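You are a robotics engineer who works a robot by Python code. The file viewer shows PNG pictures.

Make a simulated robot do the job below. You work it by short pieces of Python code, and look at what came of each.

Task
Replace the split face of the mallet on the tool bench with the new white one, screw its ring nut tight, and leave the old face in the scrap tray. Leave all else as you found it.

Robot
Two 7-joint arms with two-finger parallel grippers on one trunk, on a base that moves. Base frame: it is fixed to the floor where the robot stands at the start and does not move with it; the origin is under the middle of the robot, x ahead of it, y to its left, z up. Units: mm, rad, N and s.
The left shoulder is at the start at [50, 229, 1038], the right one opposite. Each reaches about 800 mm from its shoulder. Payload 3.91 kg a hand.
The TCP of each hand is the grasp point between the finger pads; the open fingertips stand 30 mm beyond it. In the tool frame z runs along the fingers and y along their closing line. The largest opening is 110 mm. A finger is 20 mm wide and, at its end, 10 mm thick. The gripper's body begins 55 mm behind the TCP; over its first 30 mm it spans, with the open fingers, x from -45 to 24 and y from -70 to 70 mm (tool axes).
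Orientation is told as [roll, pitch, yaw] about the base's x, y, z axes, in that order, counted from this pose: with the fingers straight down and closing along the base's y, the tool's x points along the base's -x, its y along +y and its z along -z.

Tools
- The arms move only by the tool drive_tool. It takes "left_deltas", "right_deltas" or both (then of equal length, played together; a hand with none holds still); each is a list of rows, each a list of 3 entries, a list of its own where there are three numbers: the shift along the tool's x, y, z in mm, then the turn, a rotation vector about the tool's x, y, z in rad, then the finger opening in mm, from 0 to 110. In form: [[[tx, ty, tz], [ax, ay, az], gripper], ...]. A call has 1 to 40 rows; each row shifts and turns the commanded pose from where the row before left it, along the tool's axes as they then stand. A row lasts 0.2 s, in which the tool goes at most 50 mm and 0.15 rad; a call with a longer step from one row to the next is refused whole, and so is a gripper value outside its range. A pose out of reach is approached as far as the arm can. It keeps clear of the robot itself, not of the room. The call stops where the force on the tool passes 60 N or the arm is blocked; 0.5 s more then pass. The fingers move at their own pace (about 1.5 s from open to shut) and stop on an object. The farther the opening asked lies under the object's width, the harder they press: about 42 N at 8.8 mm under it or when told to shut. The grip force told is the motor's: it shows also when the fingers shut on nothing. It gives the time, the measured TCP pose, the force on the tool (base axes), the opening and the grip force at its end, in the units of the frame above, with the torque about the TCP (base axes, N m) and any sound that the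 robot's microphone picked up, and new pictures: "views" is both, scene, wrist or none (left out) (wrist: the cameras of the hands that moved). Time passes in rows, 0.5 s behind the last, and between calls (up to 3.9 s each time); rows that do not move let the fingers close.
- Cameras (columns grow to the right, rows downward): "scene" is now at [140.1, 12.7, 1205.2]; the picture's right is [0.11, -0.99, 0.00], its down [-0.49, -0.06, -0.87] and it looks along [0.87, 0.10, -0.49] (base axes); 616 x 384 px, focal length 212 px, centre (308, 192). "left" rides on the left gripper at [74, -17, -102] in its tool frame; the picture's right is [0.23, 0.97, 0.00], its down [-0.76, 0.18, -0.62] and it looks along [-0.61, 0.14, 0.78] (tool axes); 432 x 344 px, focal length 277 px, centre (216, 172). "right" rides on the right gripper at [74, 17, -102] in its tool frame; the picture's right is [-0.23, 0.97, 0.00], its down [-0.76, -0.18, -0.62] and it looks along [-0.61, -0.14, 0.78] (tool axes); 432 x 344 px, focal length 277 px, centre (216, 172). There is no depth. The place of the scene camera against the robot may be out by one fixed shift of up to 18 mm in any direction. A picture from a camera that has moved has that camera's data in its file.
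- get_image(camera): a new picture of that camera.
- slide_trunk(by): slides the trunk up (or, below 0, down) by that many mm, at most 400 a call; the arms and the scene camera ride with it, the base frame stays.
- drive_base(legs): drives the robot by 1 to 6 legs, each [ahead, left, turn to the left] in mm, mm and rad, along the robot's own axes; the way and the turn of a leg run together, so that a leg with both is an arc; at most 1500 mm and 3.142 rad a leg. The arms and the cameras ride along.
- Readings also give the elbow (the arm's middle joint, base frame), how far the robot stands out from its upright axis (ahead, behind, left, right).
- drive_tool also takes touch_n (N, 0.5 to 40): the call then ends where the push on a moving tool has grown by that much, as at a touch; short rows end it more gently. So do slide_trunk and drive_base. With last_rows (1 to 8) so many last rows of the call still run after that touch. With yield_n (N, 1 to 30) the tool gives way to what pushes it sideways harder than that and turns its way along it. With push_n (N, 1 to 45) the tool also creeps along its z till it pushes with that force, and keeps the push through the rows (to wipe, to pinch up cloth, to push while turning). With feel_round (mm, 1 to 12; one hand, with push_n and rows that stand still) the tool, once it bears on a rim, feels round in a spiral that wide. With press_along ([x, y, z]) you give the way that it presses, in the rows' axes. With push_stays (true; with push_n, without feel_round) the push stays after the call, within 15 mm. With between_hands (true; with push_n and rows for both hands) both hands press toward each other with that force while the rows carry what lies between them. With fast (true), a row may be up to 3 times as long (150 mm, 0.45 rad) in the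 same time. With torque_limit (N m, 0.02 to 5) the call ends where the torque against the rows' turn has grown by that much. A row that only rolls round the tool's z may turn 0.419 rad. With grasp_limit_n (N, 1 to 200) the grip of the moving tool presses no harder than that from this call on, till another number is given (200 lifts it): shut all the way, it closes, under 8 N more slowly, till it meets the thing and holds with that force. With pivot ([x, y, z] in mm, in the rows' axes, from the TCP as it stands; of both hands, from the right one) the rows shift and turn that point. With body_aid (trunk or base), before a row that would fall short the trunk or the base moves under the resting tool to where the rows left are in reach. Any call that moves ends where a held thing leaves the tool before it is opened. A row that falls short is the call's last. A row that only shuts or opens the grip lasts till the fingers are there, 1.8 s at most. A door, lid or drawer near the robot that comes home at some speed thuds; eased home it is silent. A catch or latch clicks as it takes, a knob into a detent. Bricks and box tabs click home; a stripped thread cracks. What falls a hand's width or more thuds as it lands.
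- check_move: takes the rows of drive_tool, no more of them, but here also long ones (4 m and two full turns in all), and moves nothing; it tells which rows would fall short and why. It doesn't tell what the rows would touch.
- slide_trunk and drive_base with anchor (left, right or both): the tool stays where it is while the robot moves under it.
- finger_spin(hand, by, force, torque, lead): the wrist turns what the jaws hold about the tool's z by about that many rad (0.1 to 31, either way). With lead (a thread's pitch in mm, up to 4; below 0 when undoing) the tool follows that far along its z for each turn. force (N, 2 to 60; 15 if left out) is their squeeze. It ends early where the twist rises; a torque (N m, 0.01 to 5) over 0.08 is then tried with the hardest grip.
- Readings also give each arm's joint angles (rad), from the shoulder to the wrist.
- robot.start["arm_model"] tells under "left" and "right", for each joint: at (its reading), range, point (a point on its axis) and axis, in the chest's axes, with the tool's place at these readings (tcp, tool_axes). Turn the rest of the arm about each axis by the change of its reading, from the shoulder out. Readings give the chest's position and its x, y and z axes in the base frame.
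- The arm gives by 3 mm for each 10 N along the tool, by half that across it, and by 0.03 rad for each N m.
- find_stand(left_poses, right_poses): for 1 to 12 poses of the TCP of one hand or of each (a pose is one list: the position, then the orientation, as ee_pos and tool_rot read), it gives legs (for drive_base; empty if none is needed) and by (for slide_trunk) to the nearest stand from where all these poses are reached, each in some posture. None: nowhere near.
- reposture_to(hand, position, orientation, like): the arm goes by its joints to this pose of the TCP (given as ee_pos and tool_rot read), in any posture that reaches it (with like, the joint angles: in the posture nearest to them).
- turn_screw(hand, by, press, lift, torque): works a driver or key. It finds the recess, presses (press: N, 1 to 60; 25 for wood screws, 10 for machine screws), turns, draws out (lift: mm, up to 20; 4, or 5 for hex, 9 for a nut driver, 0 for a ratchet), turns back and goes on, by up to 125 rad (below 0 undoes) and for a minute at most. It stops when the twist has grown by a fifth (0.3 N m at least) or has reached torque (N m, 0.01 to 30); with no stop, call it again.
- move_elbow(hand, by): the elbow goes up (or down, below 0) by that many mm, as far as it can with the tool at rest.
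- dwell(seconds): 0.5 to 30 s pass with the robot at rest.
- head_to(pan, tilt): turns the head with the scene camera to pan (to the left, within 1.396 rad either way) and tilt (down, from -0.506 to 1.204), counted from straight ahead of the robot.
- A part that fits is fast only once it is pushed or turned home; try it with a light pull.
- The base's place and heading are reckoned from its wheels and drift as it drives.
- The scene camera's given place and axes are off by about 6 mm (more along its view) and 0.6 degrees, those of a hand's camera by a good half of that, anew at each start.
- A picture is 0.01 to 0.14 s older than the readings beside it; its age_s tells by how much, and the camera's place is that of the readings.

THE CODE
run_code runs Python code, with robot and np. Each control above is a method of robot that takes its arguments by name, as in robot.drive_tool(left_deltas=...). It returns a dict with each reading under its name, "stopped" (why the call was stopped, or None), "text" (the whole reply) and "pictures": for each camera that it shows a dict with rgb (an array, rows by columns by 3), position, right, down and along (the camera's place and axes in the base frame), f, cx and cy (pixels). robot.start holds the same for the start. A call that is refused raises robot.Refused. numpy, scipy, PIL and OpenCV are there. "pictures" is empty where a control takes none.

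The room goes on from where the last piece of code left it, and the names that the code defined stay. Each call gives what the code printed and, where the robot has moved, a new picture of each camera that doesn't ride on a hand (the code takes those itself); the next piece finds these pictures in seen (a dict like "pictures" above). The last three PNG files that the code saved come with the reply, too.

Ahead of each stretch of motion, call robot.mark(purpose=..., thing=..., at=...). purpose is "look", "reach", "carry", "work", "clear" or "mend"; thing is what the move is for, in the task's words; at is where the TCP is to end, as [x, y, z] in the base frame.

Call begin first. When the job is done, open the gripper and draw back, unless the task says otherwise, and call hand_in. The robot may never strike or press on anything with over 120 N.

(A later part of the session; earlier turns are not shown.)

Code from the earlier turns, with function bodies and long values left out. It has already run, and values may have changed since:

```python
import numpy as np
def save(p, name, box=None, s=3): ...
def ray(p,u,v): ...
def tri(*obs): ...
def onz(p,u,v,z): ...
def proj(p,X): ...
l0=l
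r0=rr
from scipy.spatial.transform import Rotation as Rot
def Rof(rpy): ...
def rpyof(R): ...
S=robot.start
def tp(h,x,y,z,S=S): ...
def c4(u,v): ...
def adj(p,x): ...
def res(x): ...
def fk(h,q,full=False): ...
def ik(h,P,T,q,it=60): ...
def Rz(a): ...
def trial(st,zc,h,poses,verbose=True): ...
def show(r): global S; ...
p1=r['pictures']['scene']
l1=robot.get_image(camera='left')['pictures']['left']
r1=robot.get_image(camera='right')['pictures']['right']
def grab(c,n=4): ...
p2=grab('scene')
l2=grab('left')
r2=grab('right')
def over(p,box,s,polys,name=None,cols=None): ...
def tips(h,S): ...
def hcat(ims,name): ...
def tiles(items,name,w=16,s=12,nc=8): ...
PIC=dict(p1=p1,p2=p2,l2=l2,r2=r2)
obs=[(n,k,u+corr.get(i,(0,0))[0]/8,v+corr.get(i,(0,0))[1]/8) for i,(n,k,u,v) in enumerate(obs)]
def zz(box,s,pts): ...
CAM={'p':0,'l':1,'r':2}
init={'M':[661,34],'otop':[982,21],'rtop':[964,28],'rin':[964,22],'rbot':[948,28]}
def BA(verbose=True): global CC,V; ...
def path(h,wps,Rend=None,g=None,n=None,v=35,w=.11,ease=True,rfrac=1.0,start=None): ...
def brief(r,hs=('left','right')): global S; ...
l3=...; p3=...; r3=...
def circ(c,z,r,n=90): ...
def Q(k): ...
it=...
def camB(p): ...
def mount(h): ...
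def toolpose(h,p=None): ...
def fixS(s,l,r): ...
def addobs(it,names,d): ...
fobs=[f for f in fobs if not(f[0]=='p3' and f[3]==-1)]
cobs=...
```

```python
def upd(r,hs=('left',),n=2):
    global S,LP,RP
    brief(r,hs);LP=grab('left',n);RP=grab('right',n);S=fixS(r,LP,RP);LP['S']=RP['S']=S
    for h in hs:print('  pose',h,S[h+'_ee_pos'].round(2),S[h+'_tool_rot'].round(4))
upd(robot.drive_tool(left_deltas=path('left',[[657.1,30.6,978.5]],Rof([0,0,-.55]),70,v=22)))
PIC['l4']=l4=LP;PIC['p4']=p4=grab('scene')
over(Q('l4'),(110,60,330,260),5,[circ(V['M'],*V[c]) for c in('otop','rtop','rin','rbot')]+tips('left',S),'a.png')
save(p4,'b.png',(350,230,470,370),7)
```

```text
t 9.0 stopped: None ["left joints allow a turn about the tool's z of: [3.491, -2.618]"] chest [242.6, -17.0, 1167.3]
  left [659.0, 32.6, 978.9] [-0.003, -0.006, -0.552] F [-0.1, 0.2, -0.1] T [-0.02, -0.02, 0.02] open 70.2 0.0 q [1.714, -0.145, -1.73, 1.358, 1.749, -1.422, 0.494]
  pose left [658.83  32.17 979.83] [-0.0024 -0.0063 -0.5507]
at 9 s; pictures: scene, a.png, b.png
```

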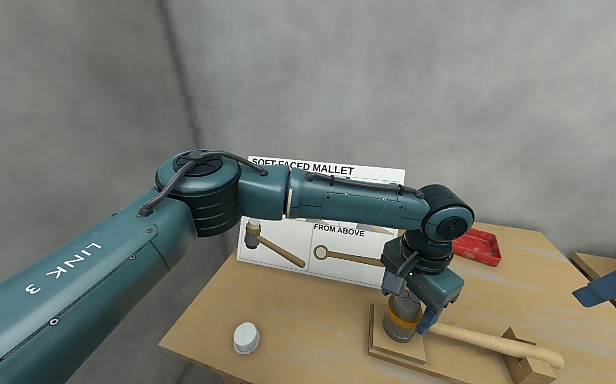

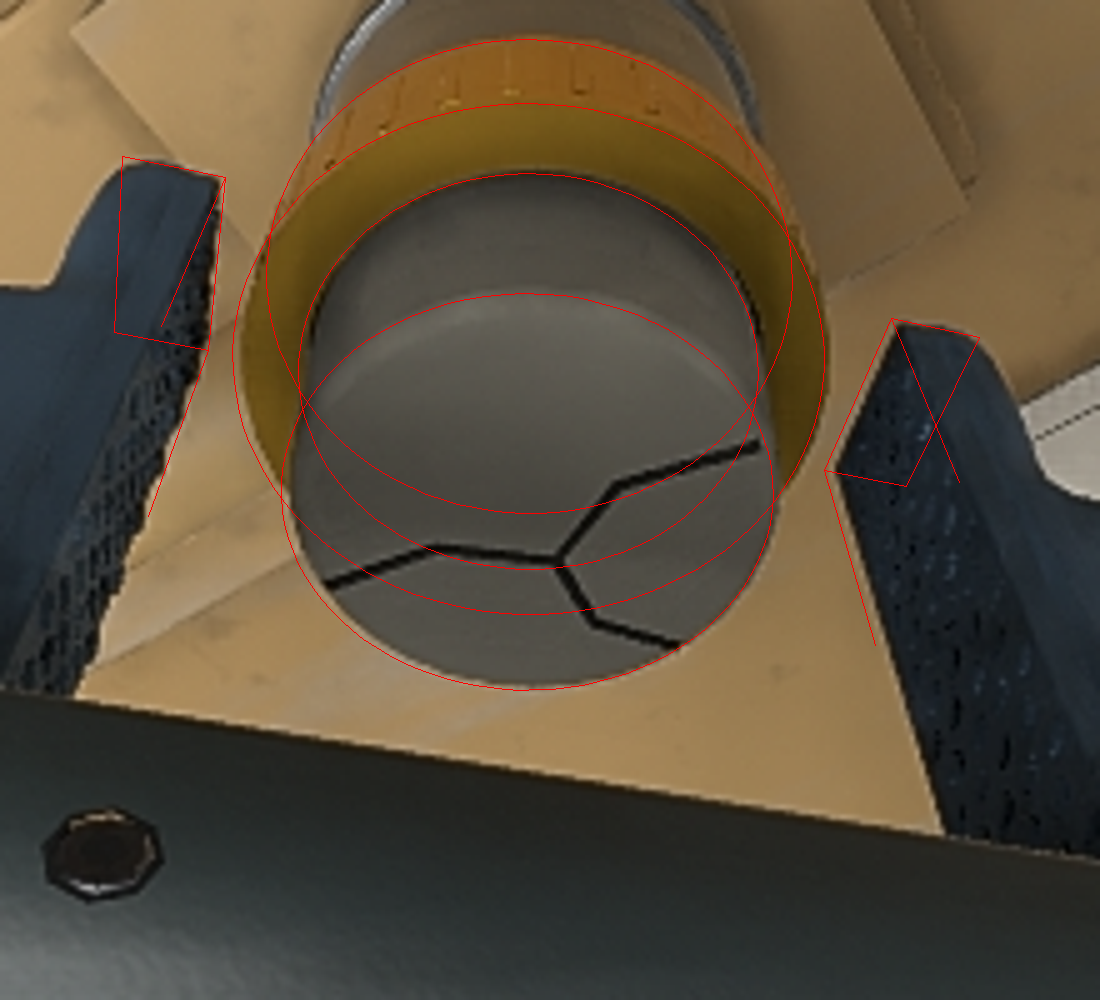

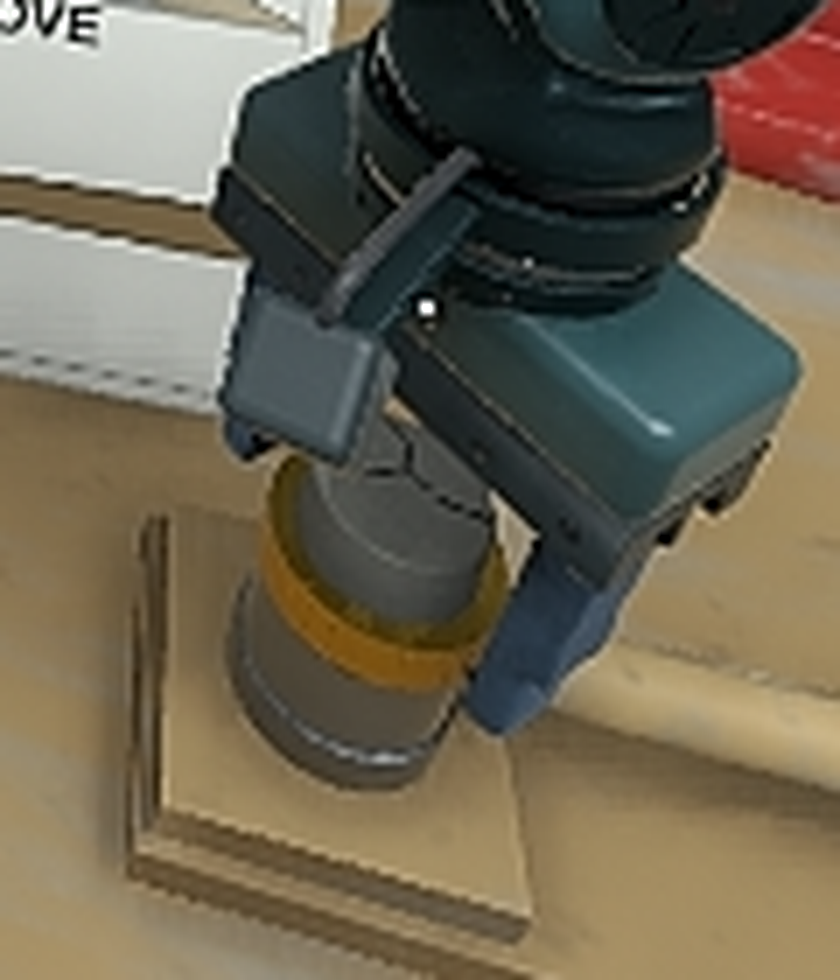

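```python
rows=path('left',[[657.3,31.0,978.8]],Rof([0,0,-.55]),64,n=1)+[[[0,0,0],[0,0,0],0]]
upd(robot.drive_tool(left_deltas=rows))
PIC['l5']=l5=LP
over(Q('l5'),(110,60,330,260),5,[circ(V['M'],*V[c]) for c in('otop','rtop','rin','rbot')]+tips('left',S),'a.png')
```

```text
t 10.0 stopped: None ["left joints allow a turn about the tool's z of: [3.491, -2.618]"] chest [242.5, -17.0, 1167.3]
  left [658.3, 30.7, 978.2] [0.002, 0.003, -0.549] F [0.7, 0.6, 0.2] T [0.03, 0.0, 0.01] open 55.3 41.4 q [1.714, -0.152, -1.731, 1.354, 1.751, -1.428, 0.499]
  pose left [657.72  30.6  978.9 ] [ 0.0001  0.0028 -0.549 ]
at 10 s; pictures: scene, a.png
```

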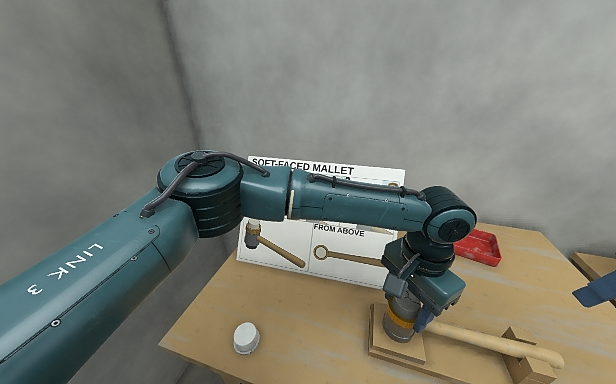

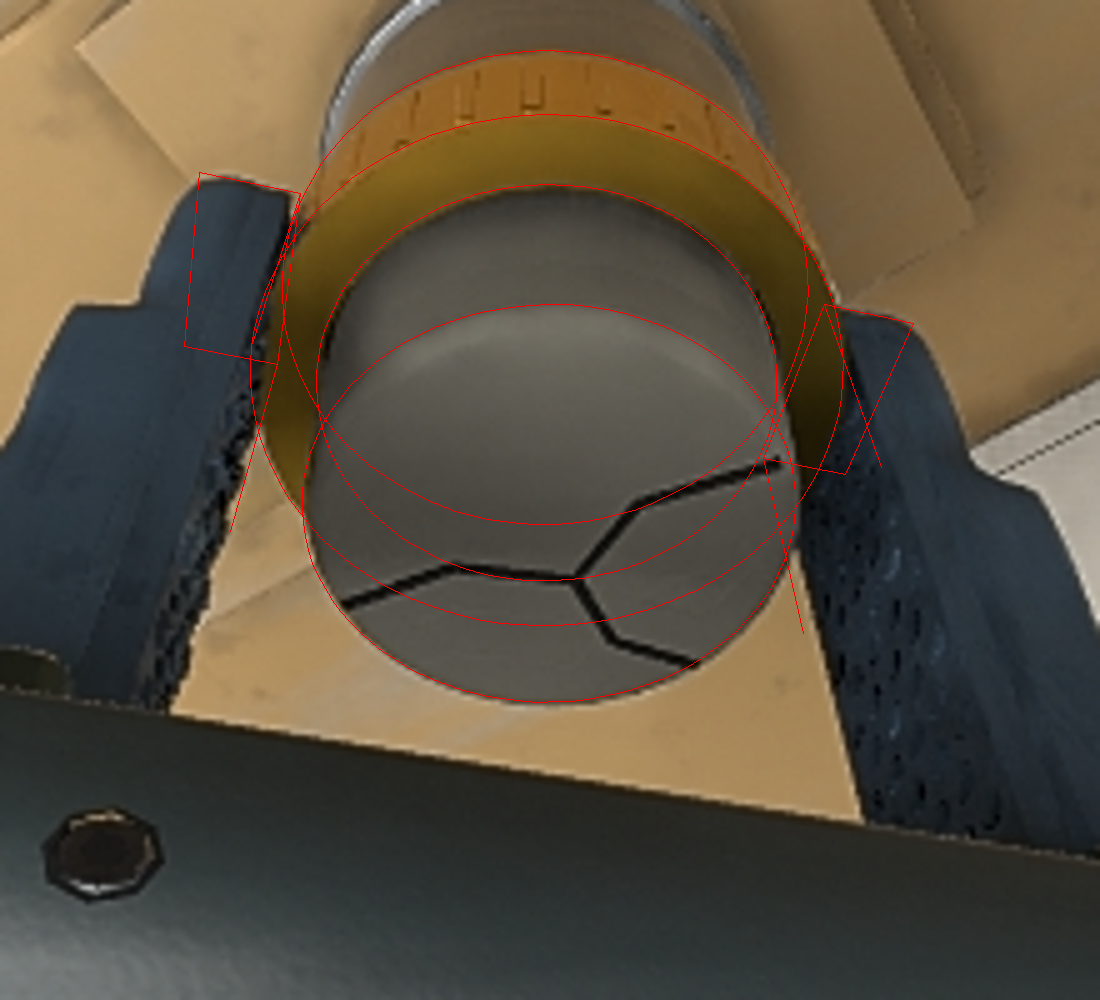

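```python
robot.mark(purpose='work',thing='ring nut',at=[657.3,31.0,985])
upd(robot.drive_tool(left_deltas=[[[0,0,-.02],[0,0,-.06],0]]*2+[[[0,0,-.04],[0,0,-.12],0]]*3,torque_limit=1.5))
PIC['l6']=l6=LP;p6=grab('scene')
over(Q('l6'),(60,0,380,260),4,[circ(V['M'],*V[c]) for c in('otop','rtop','rin','rbot')]+[[V['padBL'],V['padFL'],V['padFR']],[V['crack'],np.r_[V['M'],984.7]]],'a.png')
hcat([over(p,(350,260,580,384),4,[]) for p in(p4,p6)],'b.png')
```

```text
t 11.4 stopped: None ["left joints allow a turn about the tool's z of: [3.84, -2.094]"] chest [242.3, -17.0, 1167.4]
  left [658.2, 30.7, 978.4] [0.001, 0.004, -0.07] F [1.0, 0.7, 3.0] T [0.0, 0.03, -0.03] open 55.3 42.2 q [1.738, -0.157, -1.758, 1.354, 1.782, -1.403, 0.974]
  pose left [656.3   29.48 978.25] [-0.0002  0.0034 -0.0714]
at 11 s; pictures: scene, a.png, b.png
```

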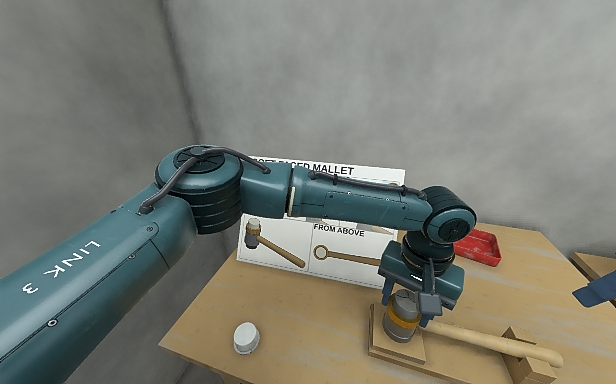

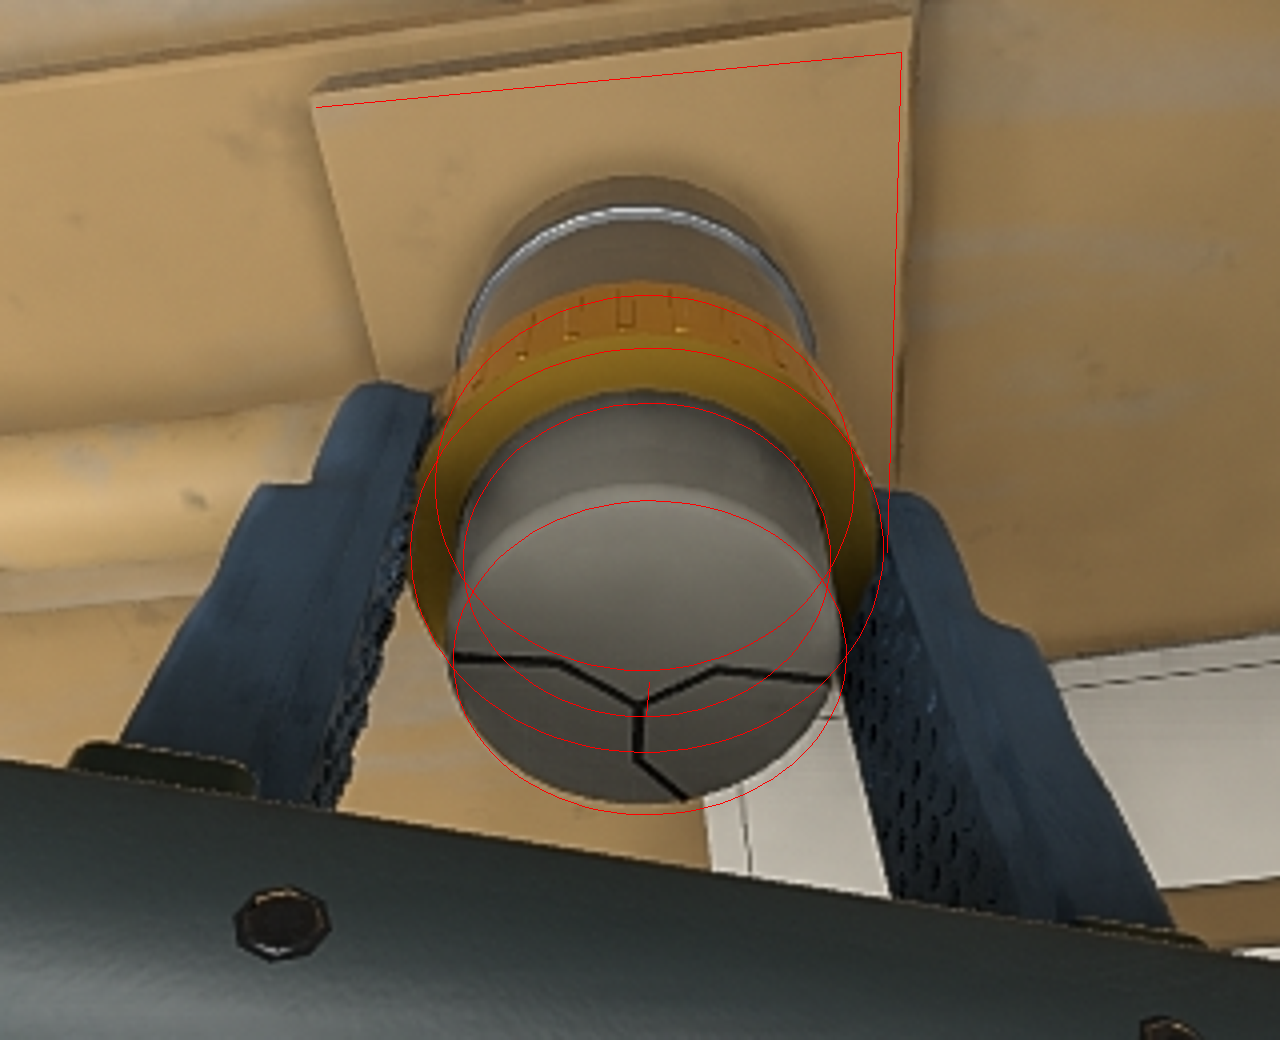

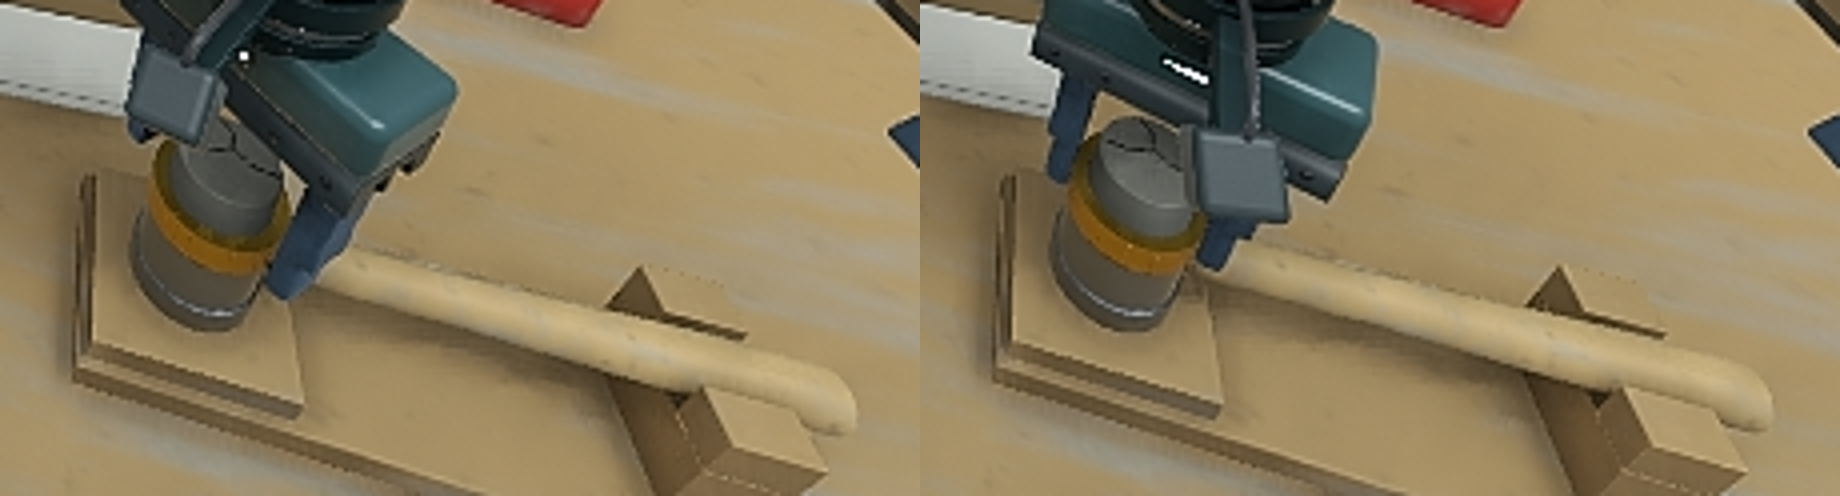

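```python
r=robot.finger_spin(hand='left',by=-25,force=20,lead=-2.5)
upd(r);l7=LP;p7=grab('scene');PIC['l7']=l7
over(Q('l7'),(60,0,380,260),4,[circ(V['M'],*V[c]) for c in('otop','rtop','rbot')],'a.png')
hcat([over(p,(350,260,580,384),4,[]) for p in(p4,p7)],'b.png')
```

```text
t 74.4 stopped: it has come off its thread and is still held ['fingers rolled: -24.993', 'strokes: 10'] chest [242.8, -16.8, 1166.1]
  left [657.5, 31.8, 994.2] [-0.013, 0.013, -0.194] F [-0.2, 0.4, -0.7] T [-0.01, 0.0, -0.04] open 55.9 20.1 q [1.36, -0.173, -1.276, 1.351, 1.306, -1.84, 0.833]
  pose left [656.76  32.08 993.78] [-0.0141  0.012  -0.1934]
at 74 s; pictures: scene, a.png, b.png
```

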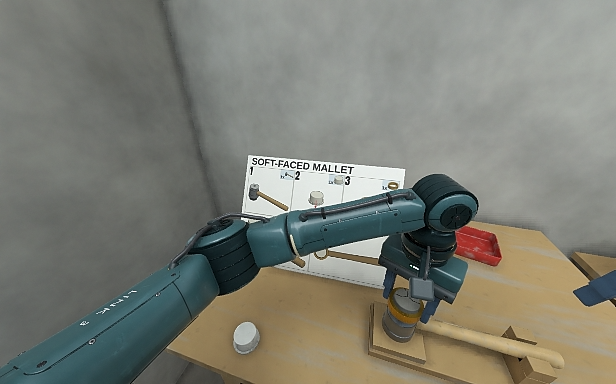

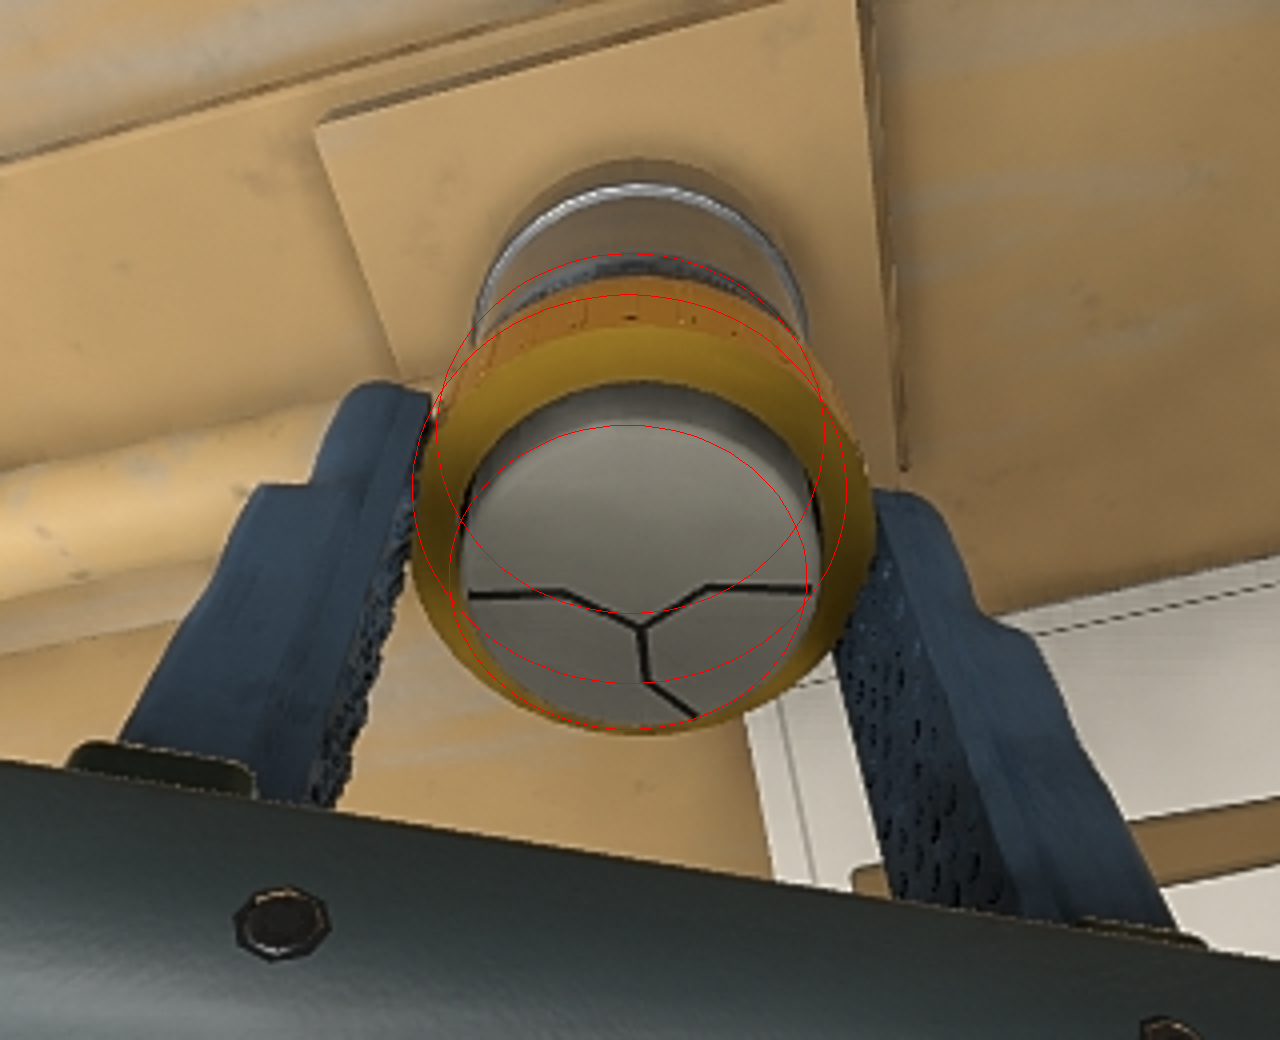

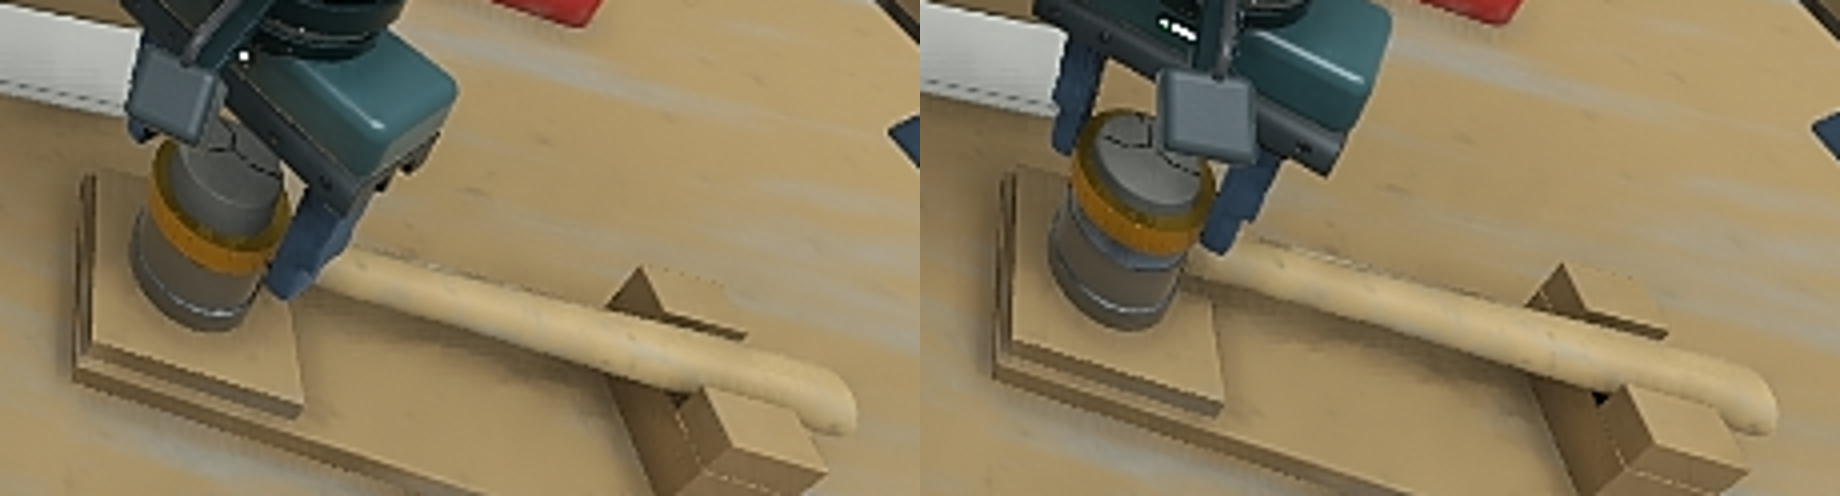

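```python
ring_off=(np.array([657.1,31.9,994]),np.array([-.0135,.0125,-.194]))
def avgS(r):
    s=fixS(r,LP,RP)
    for k in('left_ee_pos','left_tool_rot','right_ee_pos','right_tool_rot'): s[k]=(np.array(s[k])+np.array(r[k]))/2
    return s
def upd(r,hs=('left',),n=2):
    global S,LP,RP
    brief(r,hs);LP=grab('left',n);RP=grab('right',n);LP['S']=RP['S']=fixS(r,LP,RP);S=avgS(r)
    for h in hs:print('  pose',h,S[h+'_ee_pos'].round(2),S[h+'_tool_rot'].round(4))
S=avgS(r)
def Z(g,n): return [[[0,0,0],[0,0,0],g]]*n
RL=Rof(S['left_tool_rot'])
up=[[(RL.T@np.array([0,0,d])).tolist(),[0,0,0],0] for d in(5,11,16)]
Lr=up+path('left',[[650,50,1052],[560,240,1090],[430,500,1100]],Rof([0,0,.2]),0,v=42,start=(S['left_ee_pos']+[0,0,32],RL))
Rg=Rof([0,-.5,.65]);G=np.array([657.2,31.2,975])-21*Rg[:,2]
Rr=Z(70,8)+path('right',[G-45*Rg[:,2]+[0,0,5]],Rg,66,v=35)
Rr+=Z(66,len(Lr)-len(Rr));print(len(Lr),len(Rr),G)
c=robot.check_move(left_deltas=Lr,right_deltas=Rr)['text'];print(c)
# tray
over(Q('r3'),(150,140,270,225),9,[],'a.png');over(Q('p2'),(425,210,510,275),12,[],'b.png');over(Q('p1'),(440,178,535,238),12,[],'c.png')
```

```text
18 18 [649.18507902  25.10702181 993.4292338 ]
every row is in reach
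at 74 s; pictures: scene, a.png, b.png, c.png
```

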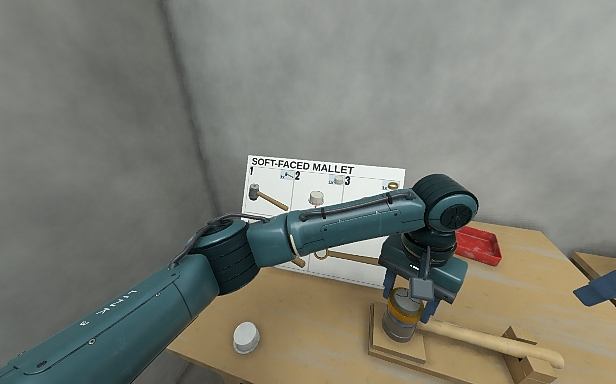

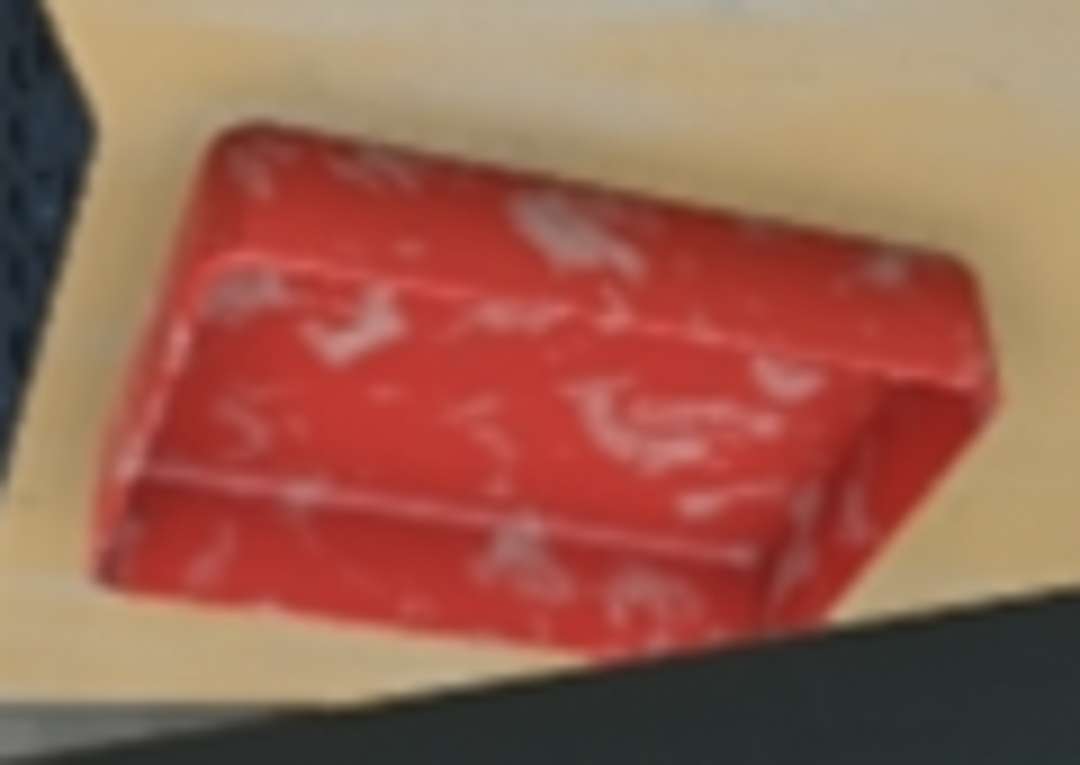

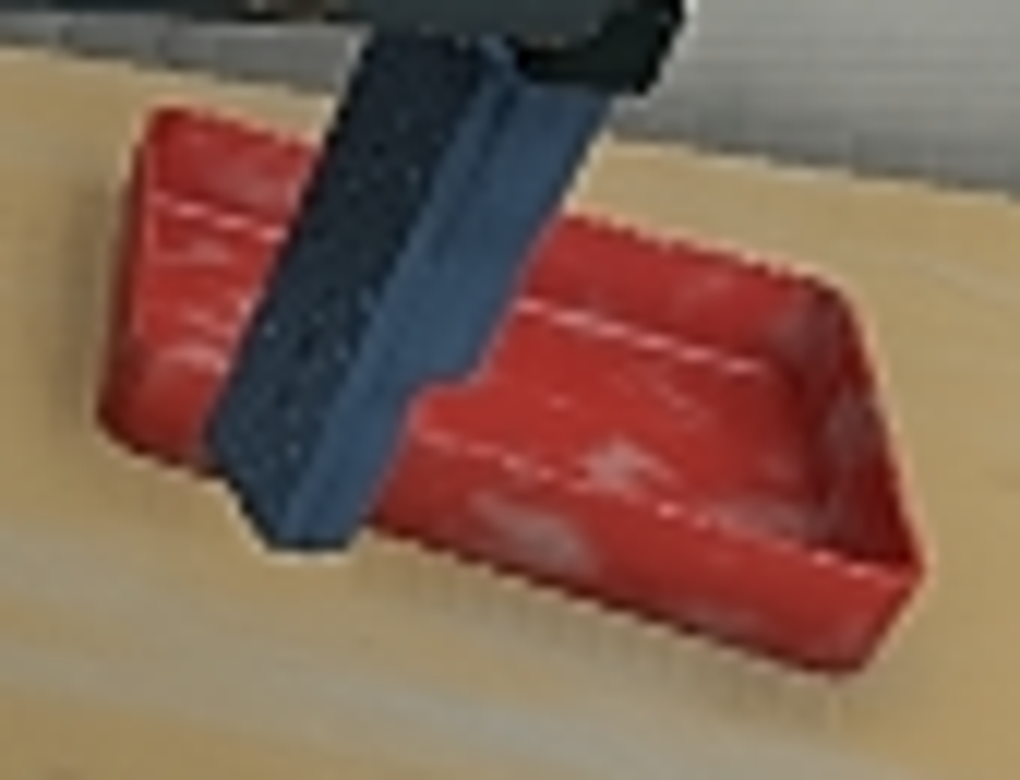

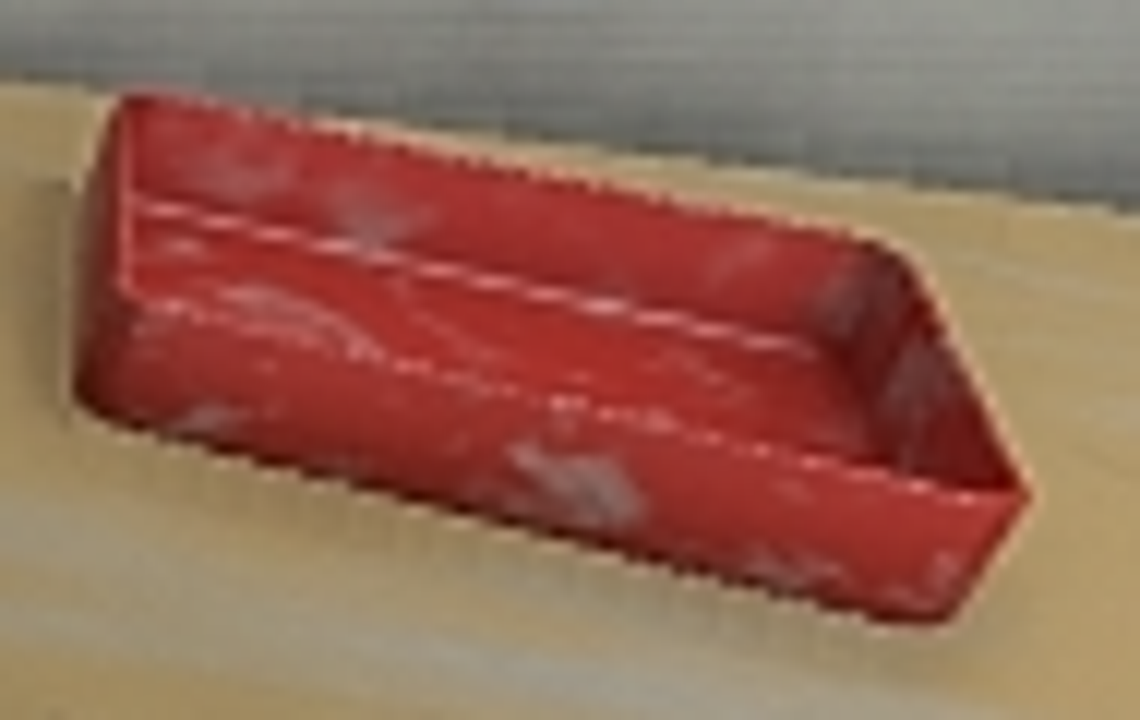

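```python
def T3(a,b,c):
    return tri((Q('r3'),150+a[0]/9,140+a[1]/9),(Q('p1'),440+b[0]/12,178+b[1]/12),(Q('p2'),425+c[0]/12,210+c[1]/12))
print(T3((200,250),(1045,510),(935,590)),T3((1005,392),(128,300),(135,350)),T3((85,585),(900,245),(840,285)),T3((225,112),(950,635),(860,685)))
for pit in(-.5,-.6):
  for yw in(0,.1):
    Rg=Rof([0,pit,.65]);G=np.array([657.2,31.2,975])-21*Rg[:,2]
    Rt=Rof([0,pit,yw]);Tt=np.array([1055,-95,882])-21*Rt[:,2]
    rows=path('right',[G],Rg,66,n=5,ease=False)+path('right',[G+[0,0,40],Tt+[0,0,70]],Rt,66,n=8,ease=False,start=(G,Rg))+path('right',[Tt],Rt,66,n=2,start=(Tt+[0,0,70],Rt))
    print(pit,yw,robot.check_move(right_deltas=rows,left_deltas=path('left',[[430,500,1100]],Rof([0,0,.2]),0,n=2)+Z(0,13))['text'])
```

```text
(array([ 986.5, -172.2,  893.6]), [0.5, 0.5, 0.1]) (array([982.4, -14.8, 892.5]), [1.1, 0.6, 1.0]) (array([1104.1, -167.5,  892.3]), [0.5, 0.5, 0.5]) (array([ 984.6, -169.5,  862.3]), [0.5, 0.1, 0.5])
-0.5 0 every row is in reach
-0.5 0.1 every row is in reach
-0.6 0 every row is in reach
-0.6 0.1 every row is in reach
at 74 s; pictures: scene
```

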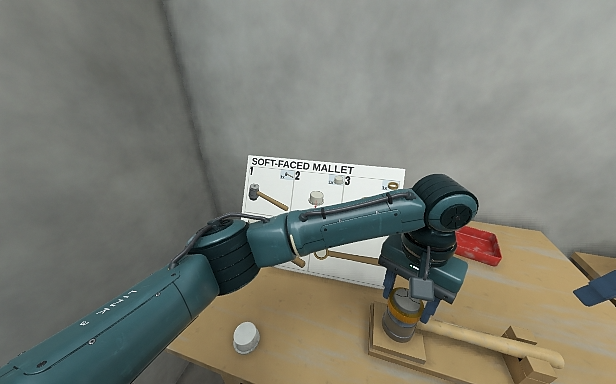

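```python
Rg=Rof([0,-.5,.65]);G=np.array([657.2,31.2,975])-21*Rg[:,2]
robot.mark(purpose='carry',thing='ring nut',at=[430,500,1100])
upd(robot.drive_tool(left_deltas=Lr,right_deltas=Rr),('left','right'),n=4)
PIC['r8']=r8=RP;l8=LP;PIC['p8']=p8=grab('scene')
over(Q('r8'),(110,10,310,190),6,[circ(V['M'],*V[c]) for c in('otop',)]+tips('right',r8['S']),'a.png')
save(l8,'b.png',(60,0,380,260),3)
save(p8,'c.png',(350,230,470,370),7)
```

```text
t 78.4 stopped: None ["left joints allow a turn about the tool's z of: [3.316, -2.618]", "right joints allow a turn about the tool's z of: [4.887, -1.222]"] chest [242.3, -16.4, 1167.4]
  left [429.1, 497.8, 1101.4] [-0.002, -0.002, 0.204] F [0.9, 0.8, -1.1] T [0.01, -0.01, -0.02] open 55.5 40.6 q [1.73, 1.337, -1.351, 1.883, 1.73, -1.913, 0.351]
  right [630.7, 11.4, 1037.2] [0.0, -0.502, 0.652] F [0.2, -0.1, -0.4] T [0.02, 0.0, -0.03] open 66.1 0.0 q [1.639, 0.89, -1.475, 2.468, -1.916, 1.527, -1.777]
  pose left [ 428.95  497.33 1101.04] [-0.0018 -0.0017  0.2045]
  pose right [ 631.27   11.7  1037.65] [-0.0009 -0.501   0.6517]
at 78 s; pictures: scene, a.png, b.png, c.png
```

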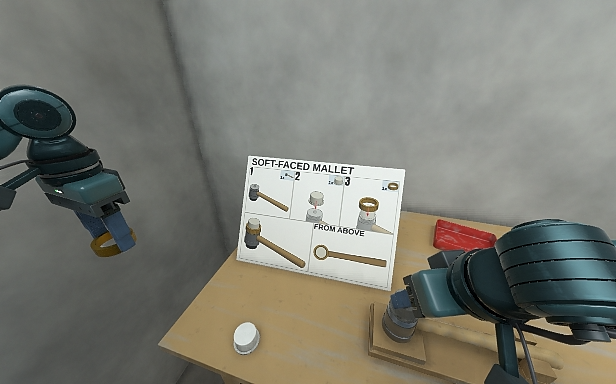

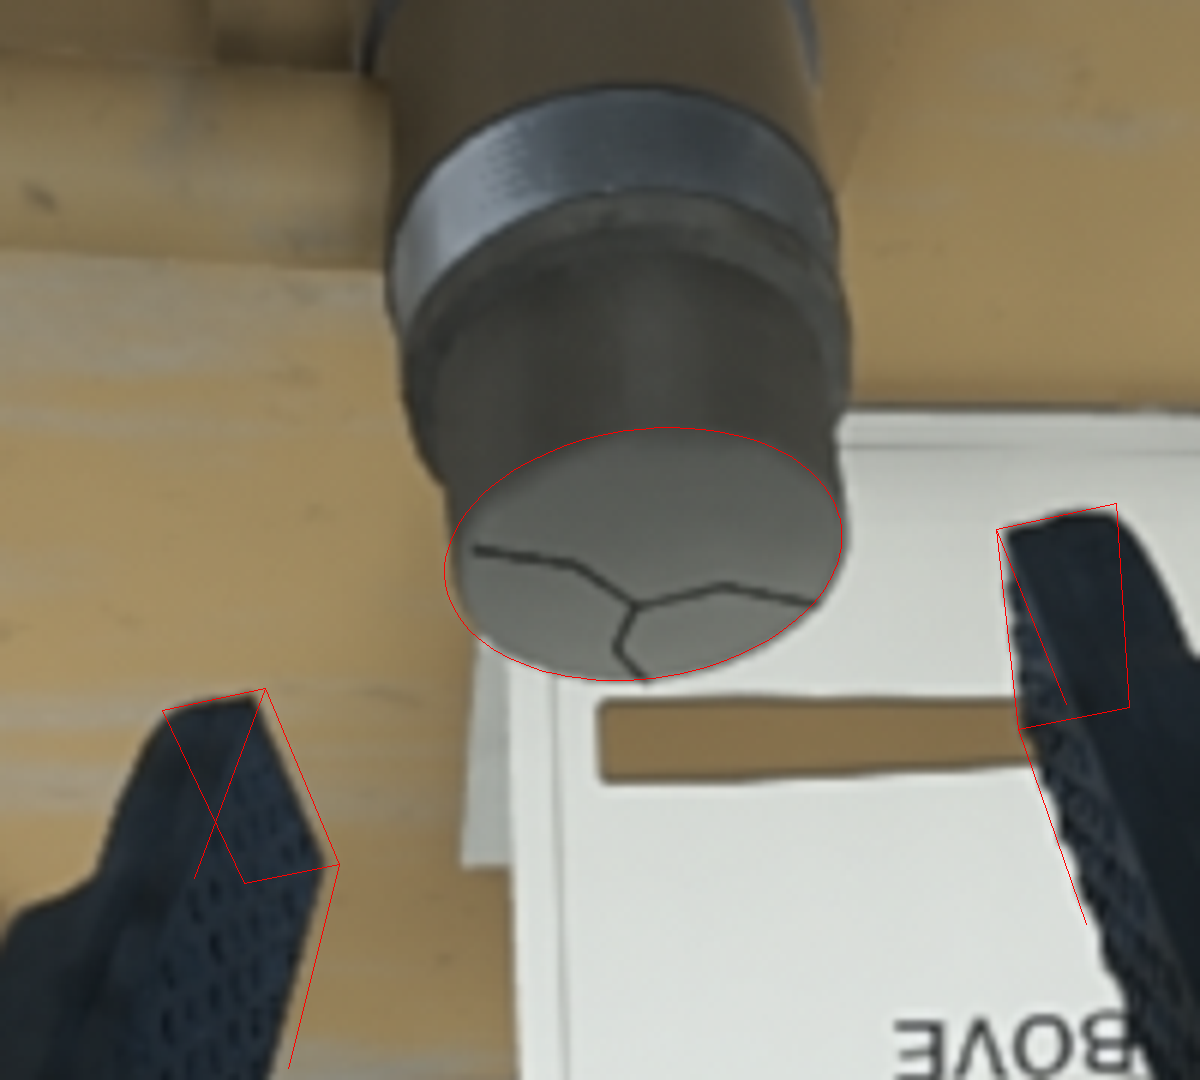

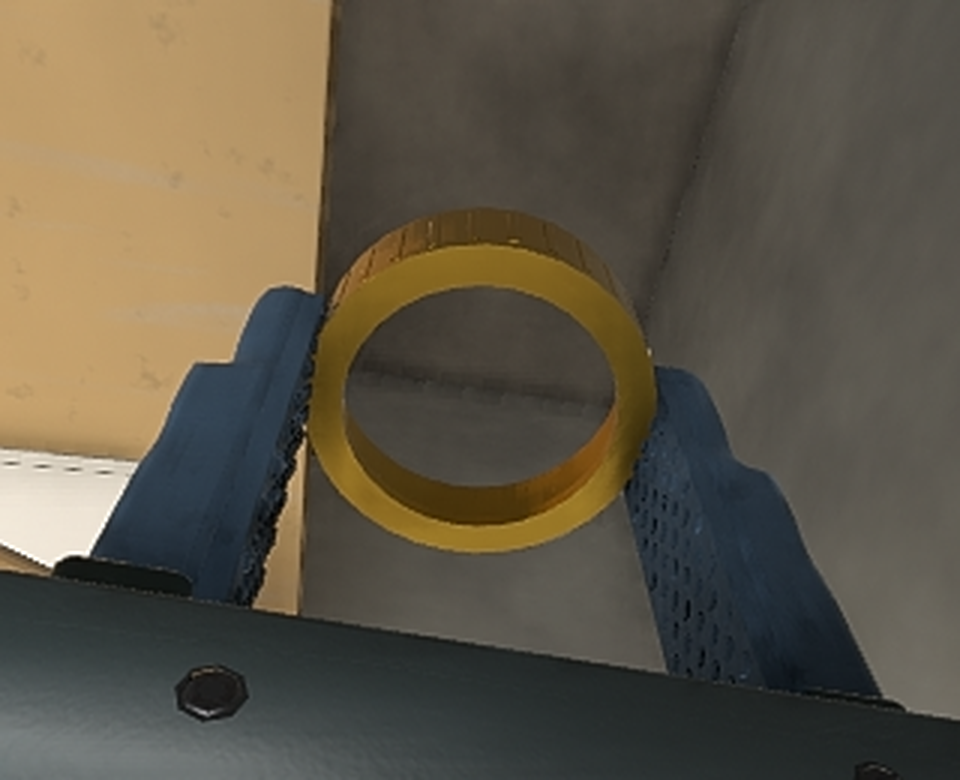

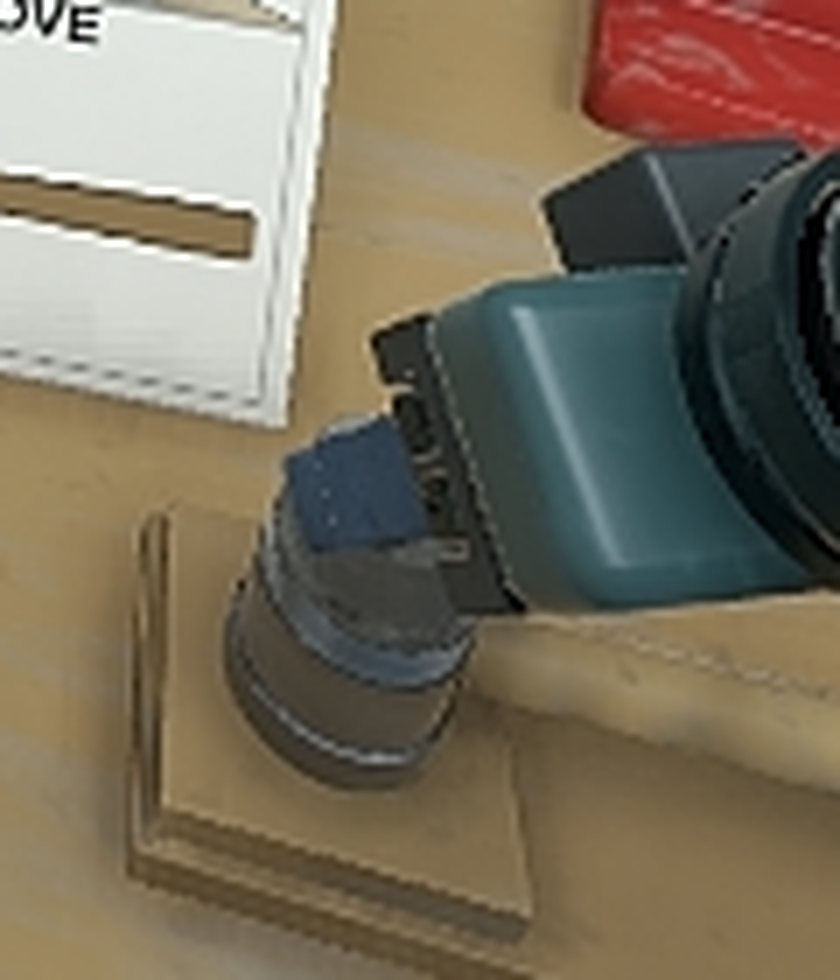

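```python
cobs+=[('M','otop','r8',zz((110,10),6,[(660,429),(560,447),(480,500),(455,570),(490,645),(600,682),(720,664),(820,600),(845,530),(780,450)])),
('M','fbot','r8',zz((110,10),6,[(640,188),(540,208),(460,262),(410,335),(740,203),(815,252)])),
('M','tbot','r8',zz((110,10),6,[(630,86),(530,106),(450,155),(398,232),(720,100),(800,155),(835,220)]))]
init.update(fbot=[957,25],tbot=[945,26]);obs.append(('crack','r8',110+637/6,10+606/6));obs.append(('cardR','r8',110+838/6,10+412/6));obs.pop()
BA()
robot.mark(purpose='reach',thing='old split face',at=G.tolist())
G=np.array([657.2,31.3,976])-21*Rg[:,2]
upd(robot.drive_tool(right_deltas=path('right',[G],Rg,56,v=22)),('right',))
over(adj(RP,CC[2]),(90,60,340,280),5,[circ(V['M'],*V[c]) for c in('otop','fbot')]+[[tp('right',0,0,z,RP['S']) for z in(0,21)],[tp('right',0,y,21,RP['S']) for y in(-28,28)]],'a.png')
```

```text
s3 l2 [1.6 0.4]
otop r2 [ 0.2  0.3  0.5  0.2 -0.9 -1.1 -0.1 -0.5 -0.3  0.  -0.2 -0.2]
[[-1.9358 -3.7643  6.5746 -0.0128 -0.0065 -0.0042]
 [-1.3662  1.6119  2.4965  0.0028 -0.0035  0.0031]
 [ 0.0169  1.7137 -1.5469  0.0027 -0.0071 -0.    ]] 40.989185611126544
scr [ 24.6  24.7  45.2 -65.1] [0.5 0.2 0.3 0.6]
fin [ 9.8 30.1  0.9] [0.1 0.4 0.2]
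cardL [630.  464.7 858.1] [3.  4.1 5. ]
cardR [756.3  60.7 864.8] [0.9 0.5 1.3]
crack [661.6  31.1 985.3] [0.5 0.3 0.8]
nf [494.3 282.1 883.5] [1.  1.3 3. ]
padBL [688.9  85.  892.4] [1.1 0.5 2. ]
padFL [606.1  62.8 887.1] [4.3 0.6 6.6]
padFR [625.9 -23.9 894.2] [0.7 0.6 1.6]
tab [394.8 434.2 852.4] [1. 3. 4.]
M [656.9  30.7] [0.4 0.2]
otop [983.8  21.3] [0.7 0.1]
rtop [964.   28.8] [0.8 0.2]
rin [963.8  22.5] [1.  0.2]
rbot [945.8  28.3] [1.2 0.4]
fbot [956.4  25. ] [1.1 0.6]
tbot [943.3  26.2] [1.  0.4]
t 79.6 stopped: None ["right joints allow a turn about the tool's z of: [5.236, -1.222]"] chest [242.3, -16.3, 1167.4]
  right [647.6, 23.1, 995.4] [-0.002, -0.5, 0.652] F [-0.4, -0.5, 0.0] T [-0.01, 0.01, -0.03] open 56.1 0.0 q [1.536, 0.869, -1.559, 2.403, -2.08, 1.457, -1.801]
  pose right [648.46  24.04 994.99] [-0.0022 -0.4999  0.6518]
at 80 s; pictures: scene, a.png
```

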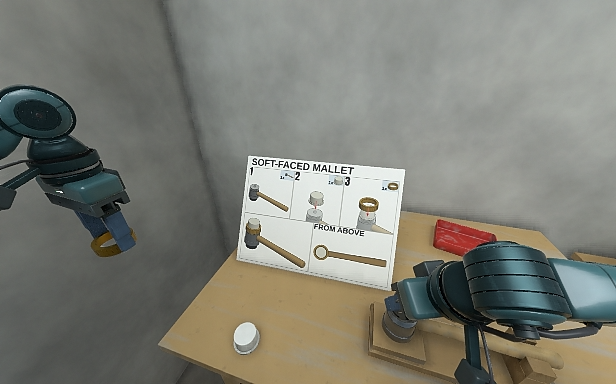

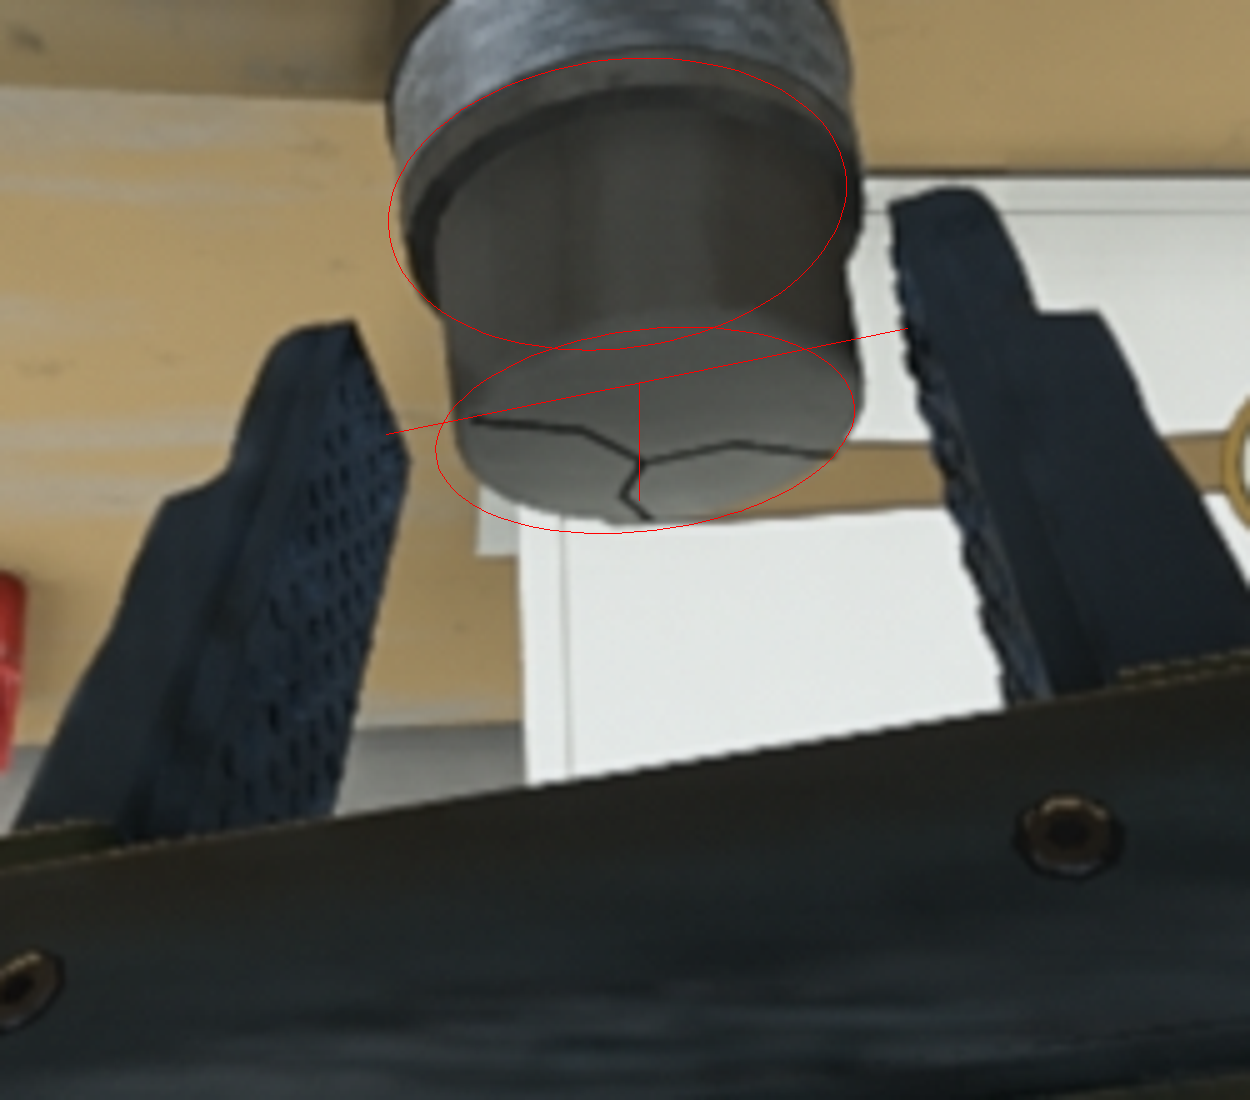

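```python
def lin(h,ds,g,R=None):
    R=Rof(S[h+'_tool_rot']) if R is None else R
    return [[(R.T@np.array(d,float)).tolist(),[0,0,0],g] for d in ds]
upd(robot.drive_tool(right_deltas=[[[0,0.6,1.0],[0,0,0],50]]+Z(0,1)),('right',))
old_grip=(S['right_ee_pos'].copy(),S['right_tool_rot'].copy());r9=RP
robot.mark(purpose='carry',thing='old split face',at=[1034,-91,901])
upd(robot.drive_tool(right_deltas=lin('right',[[0,0,5]]*4,0),touch_n=6),('right',));r10=RP
hcat([over(p,(110,10,330,230),4,[]) for p in(r9,r10)],'a.png')
```

```text
t 80.7 stopped: None ["right joints allow a turn about the tool's z of: [5.236, -1.571]"] chest [242.1, -16.3, 1167.4]
  right [648.9, 24.7, 995.1] [-0.002, -0.502, 0.652] F [-1.2, 0.0, 2.4] T [-0.05, -0.02, -0.01] open 41.8 41.7 q [1.536, 0.862, -1.557, 2.4, -2.084, 1.459, -1.798]
  pose right [648.84  25.84 994.68] [-0.0015 -0.5018  0.6514]
t 81.9 stopped: None ["right joints allow a turn about the tool's z of: [5.061, -1.222]"] chest [242.3, -16.2, 1167.4]
  right [650.6, 24.7, 1014.9] [-0.002, -0.502, 0.65] F [-0.2, -0.3, -0.6] T [0.03, -0.02, 0.03] open 41.8 42.0 q [1.576, 0.866, -1.517, 2.395, -2.011, 1.482, -1.815]
  pose right [ 650.95   25.35 1014.76] [-0.0019 -0.5016  0.6495]
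at 82 s; pictures: scene, a.png
```

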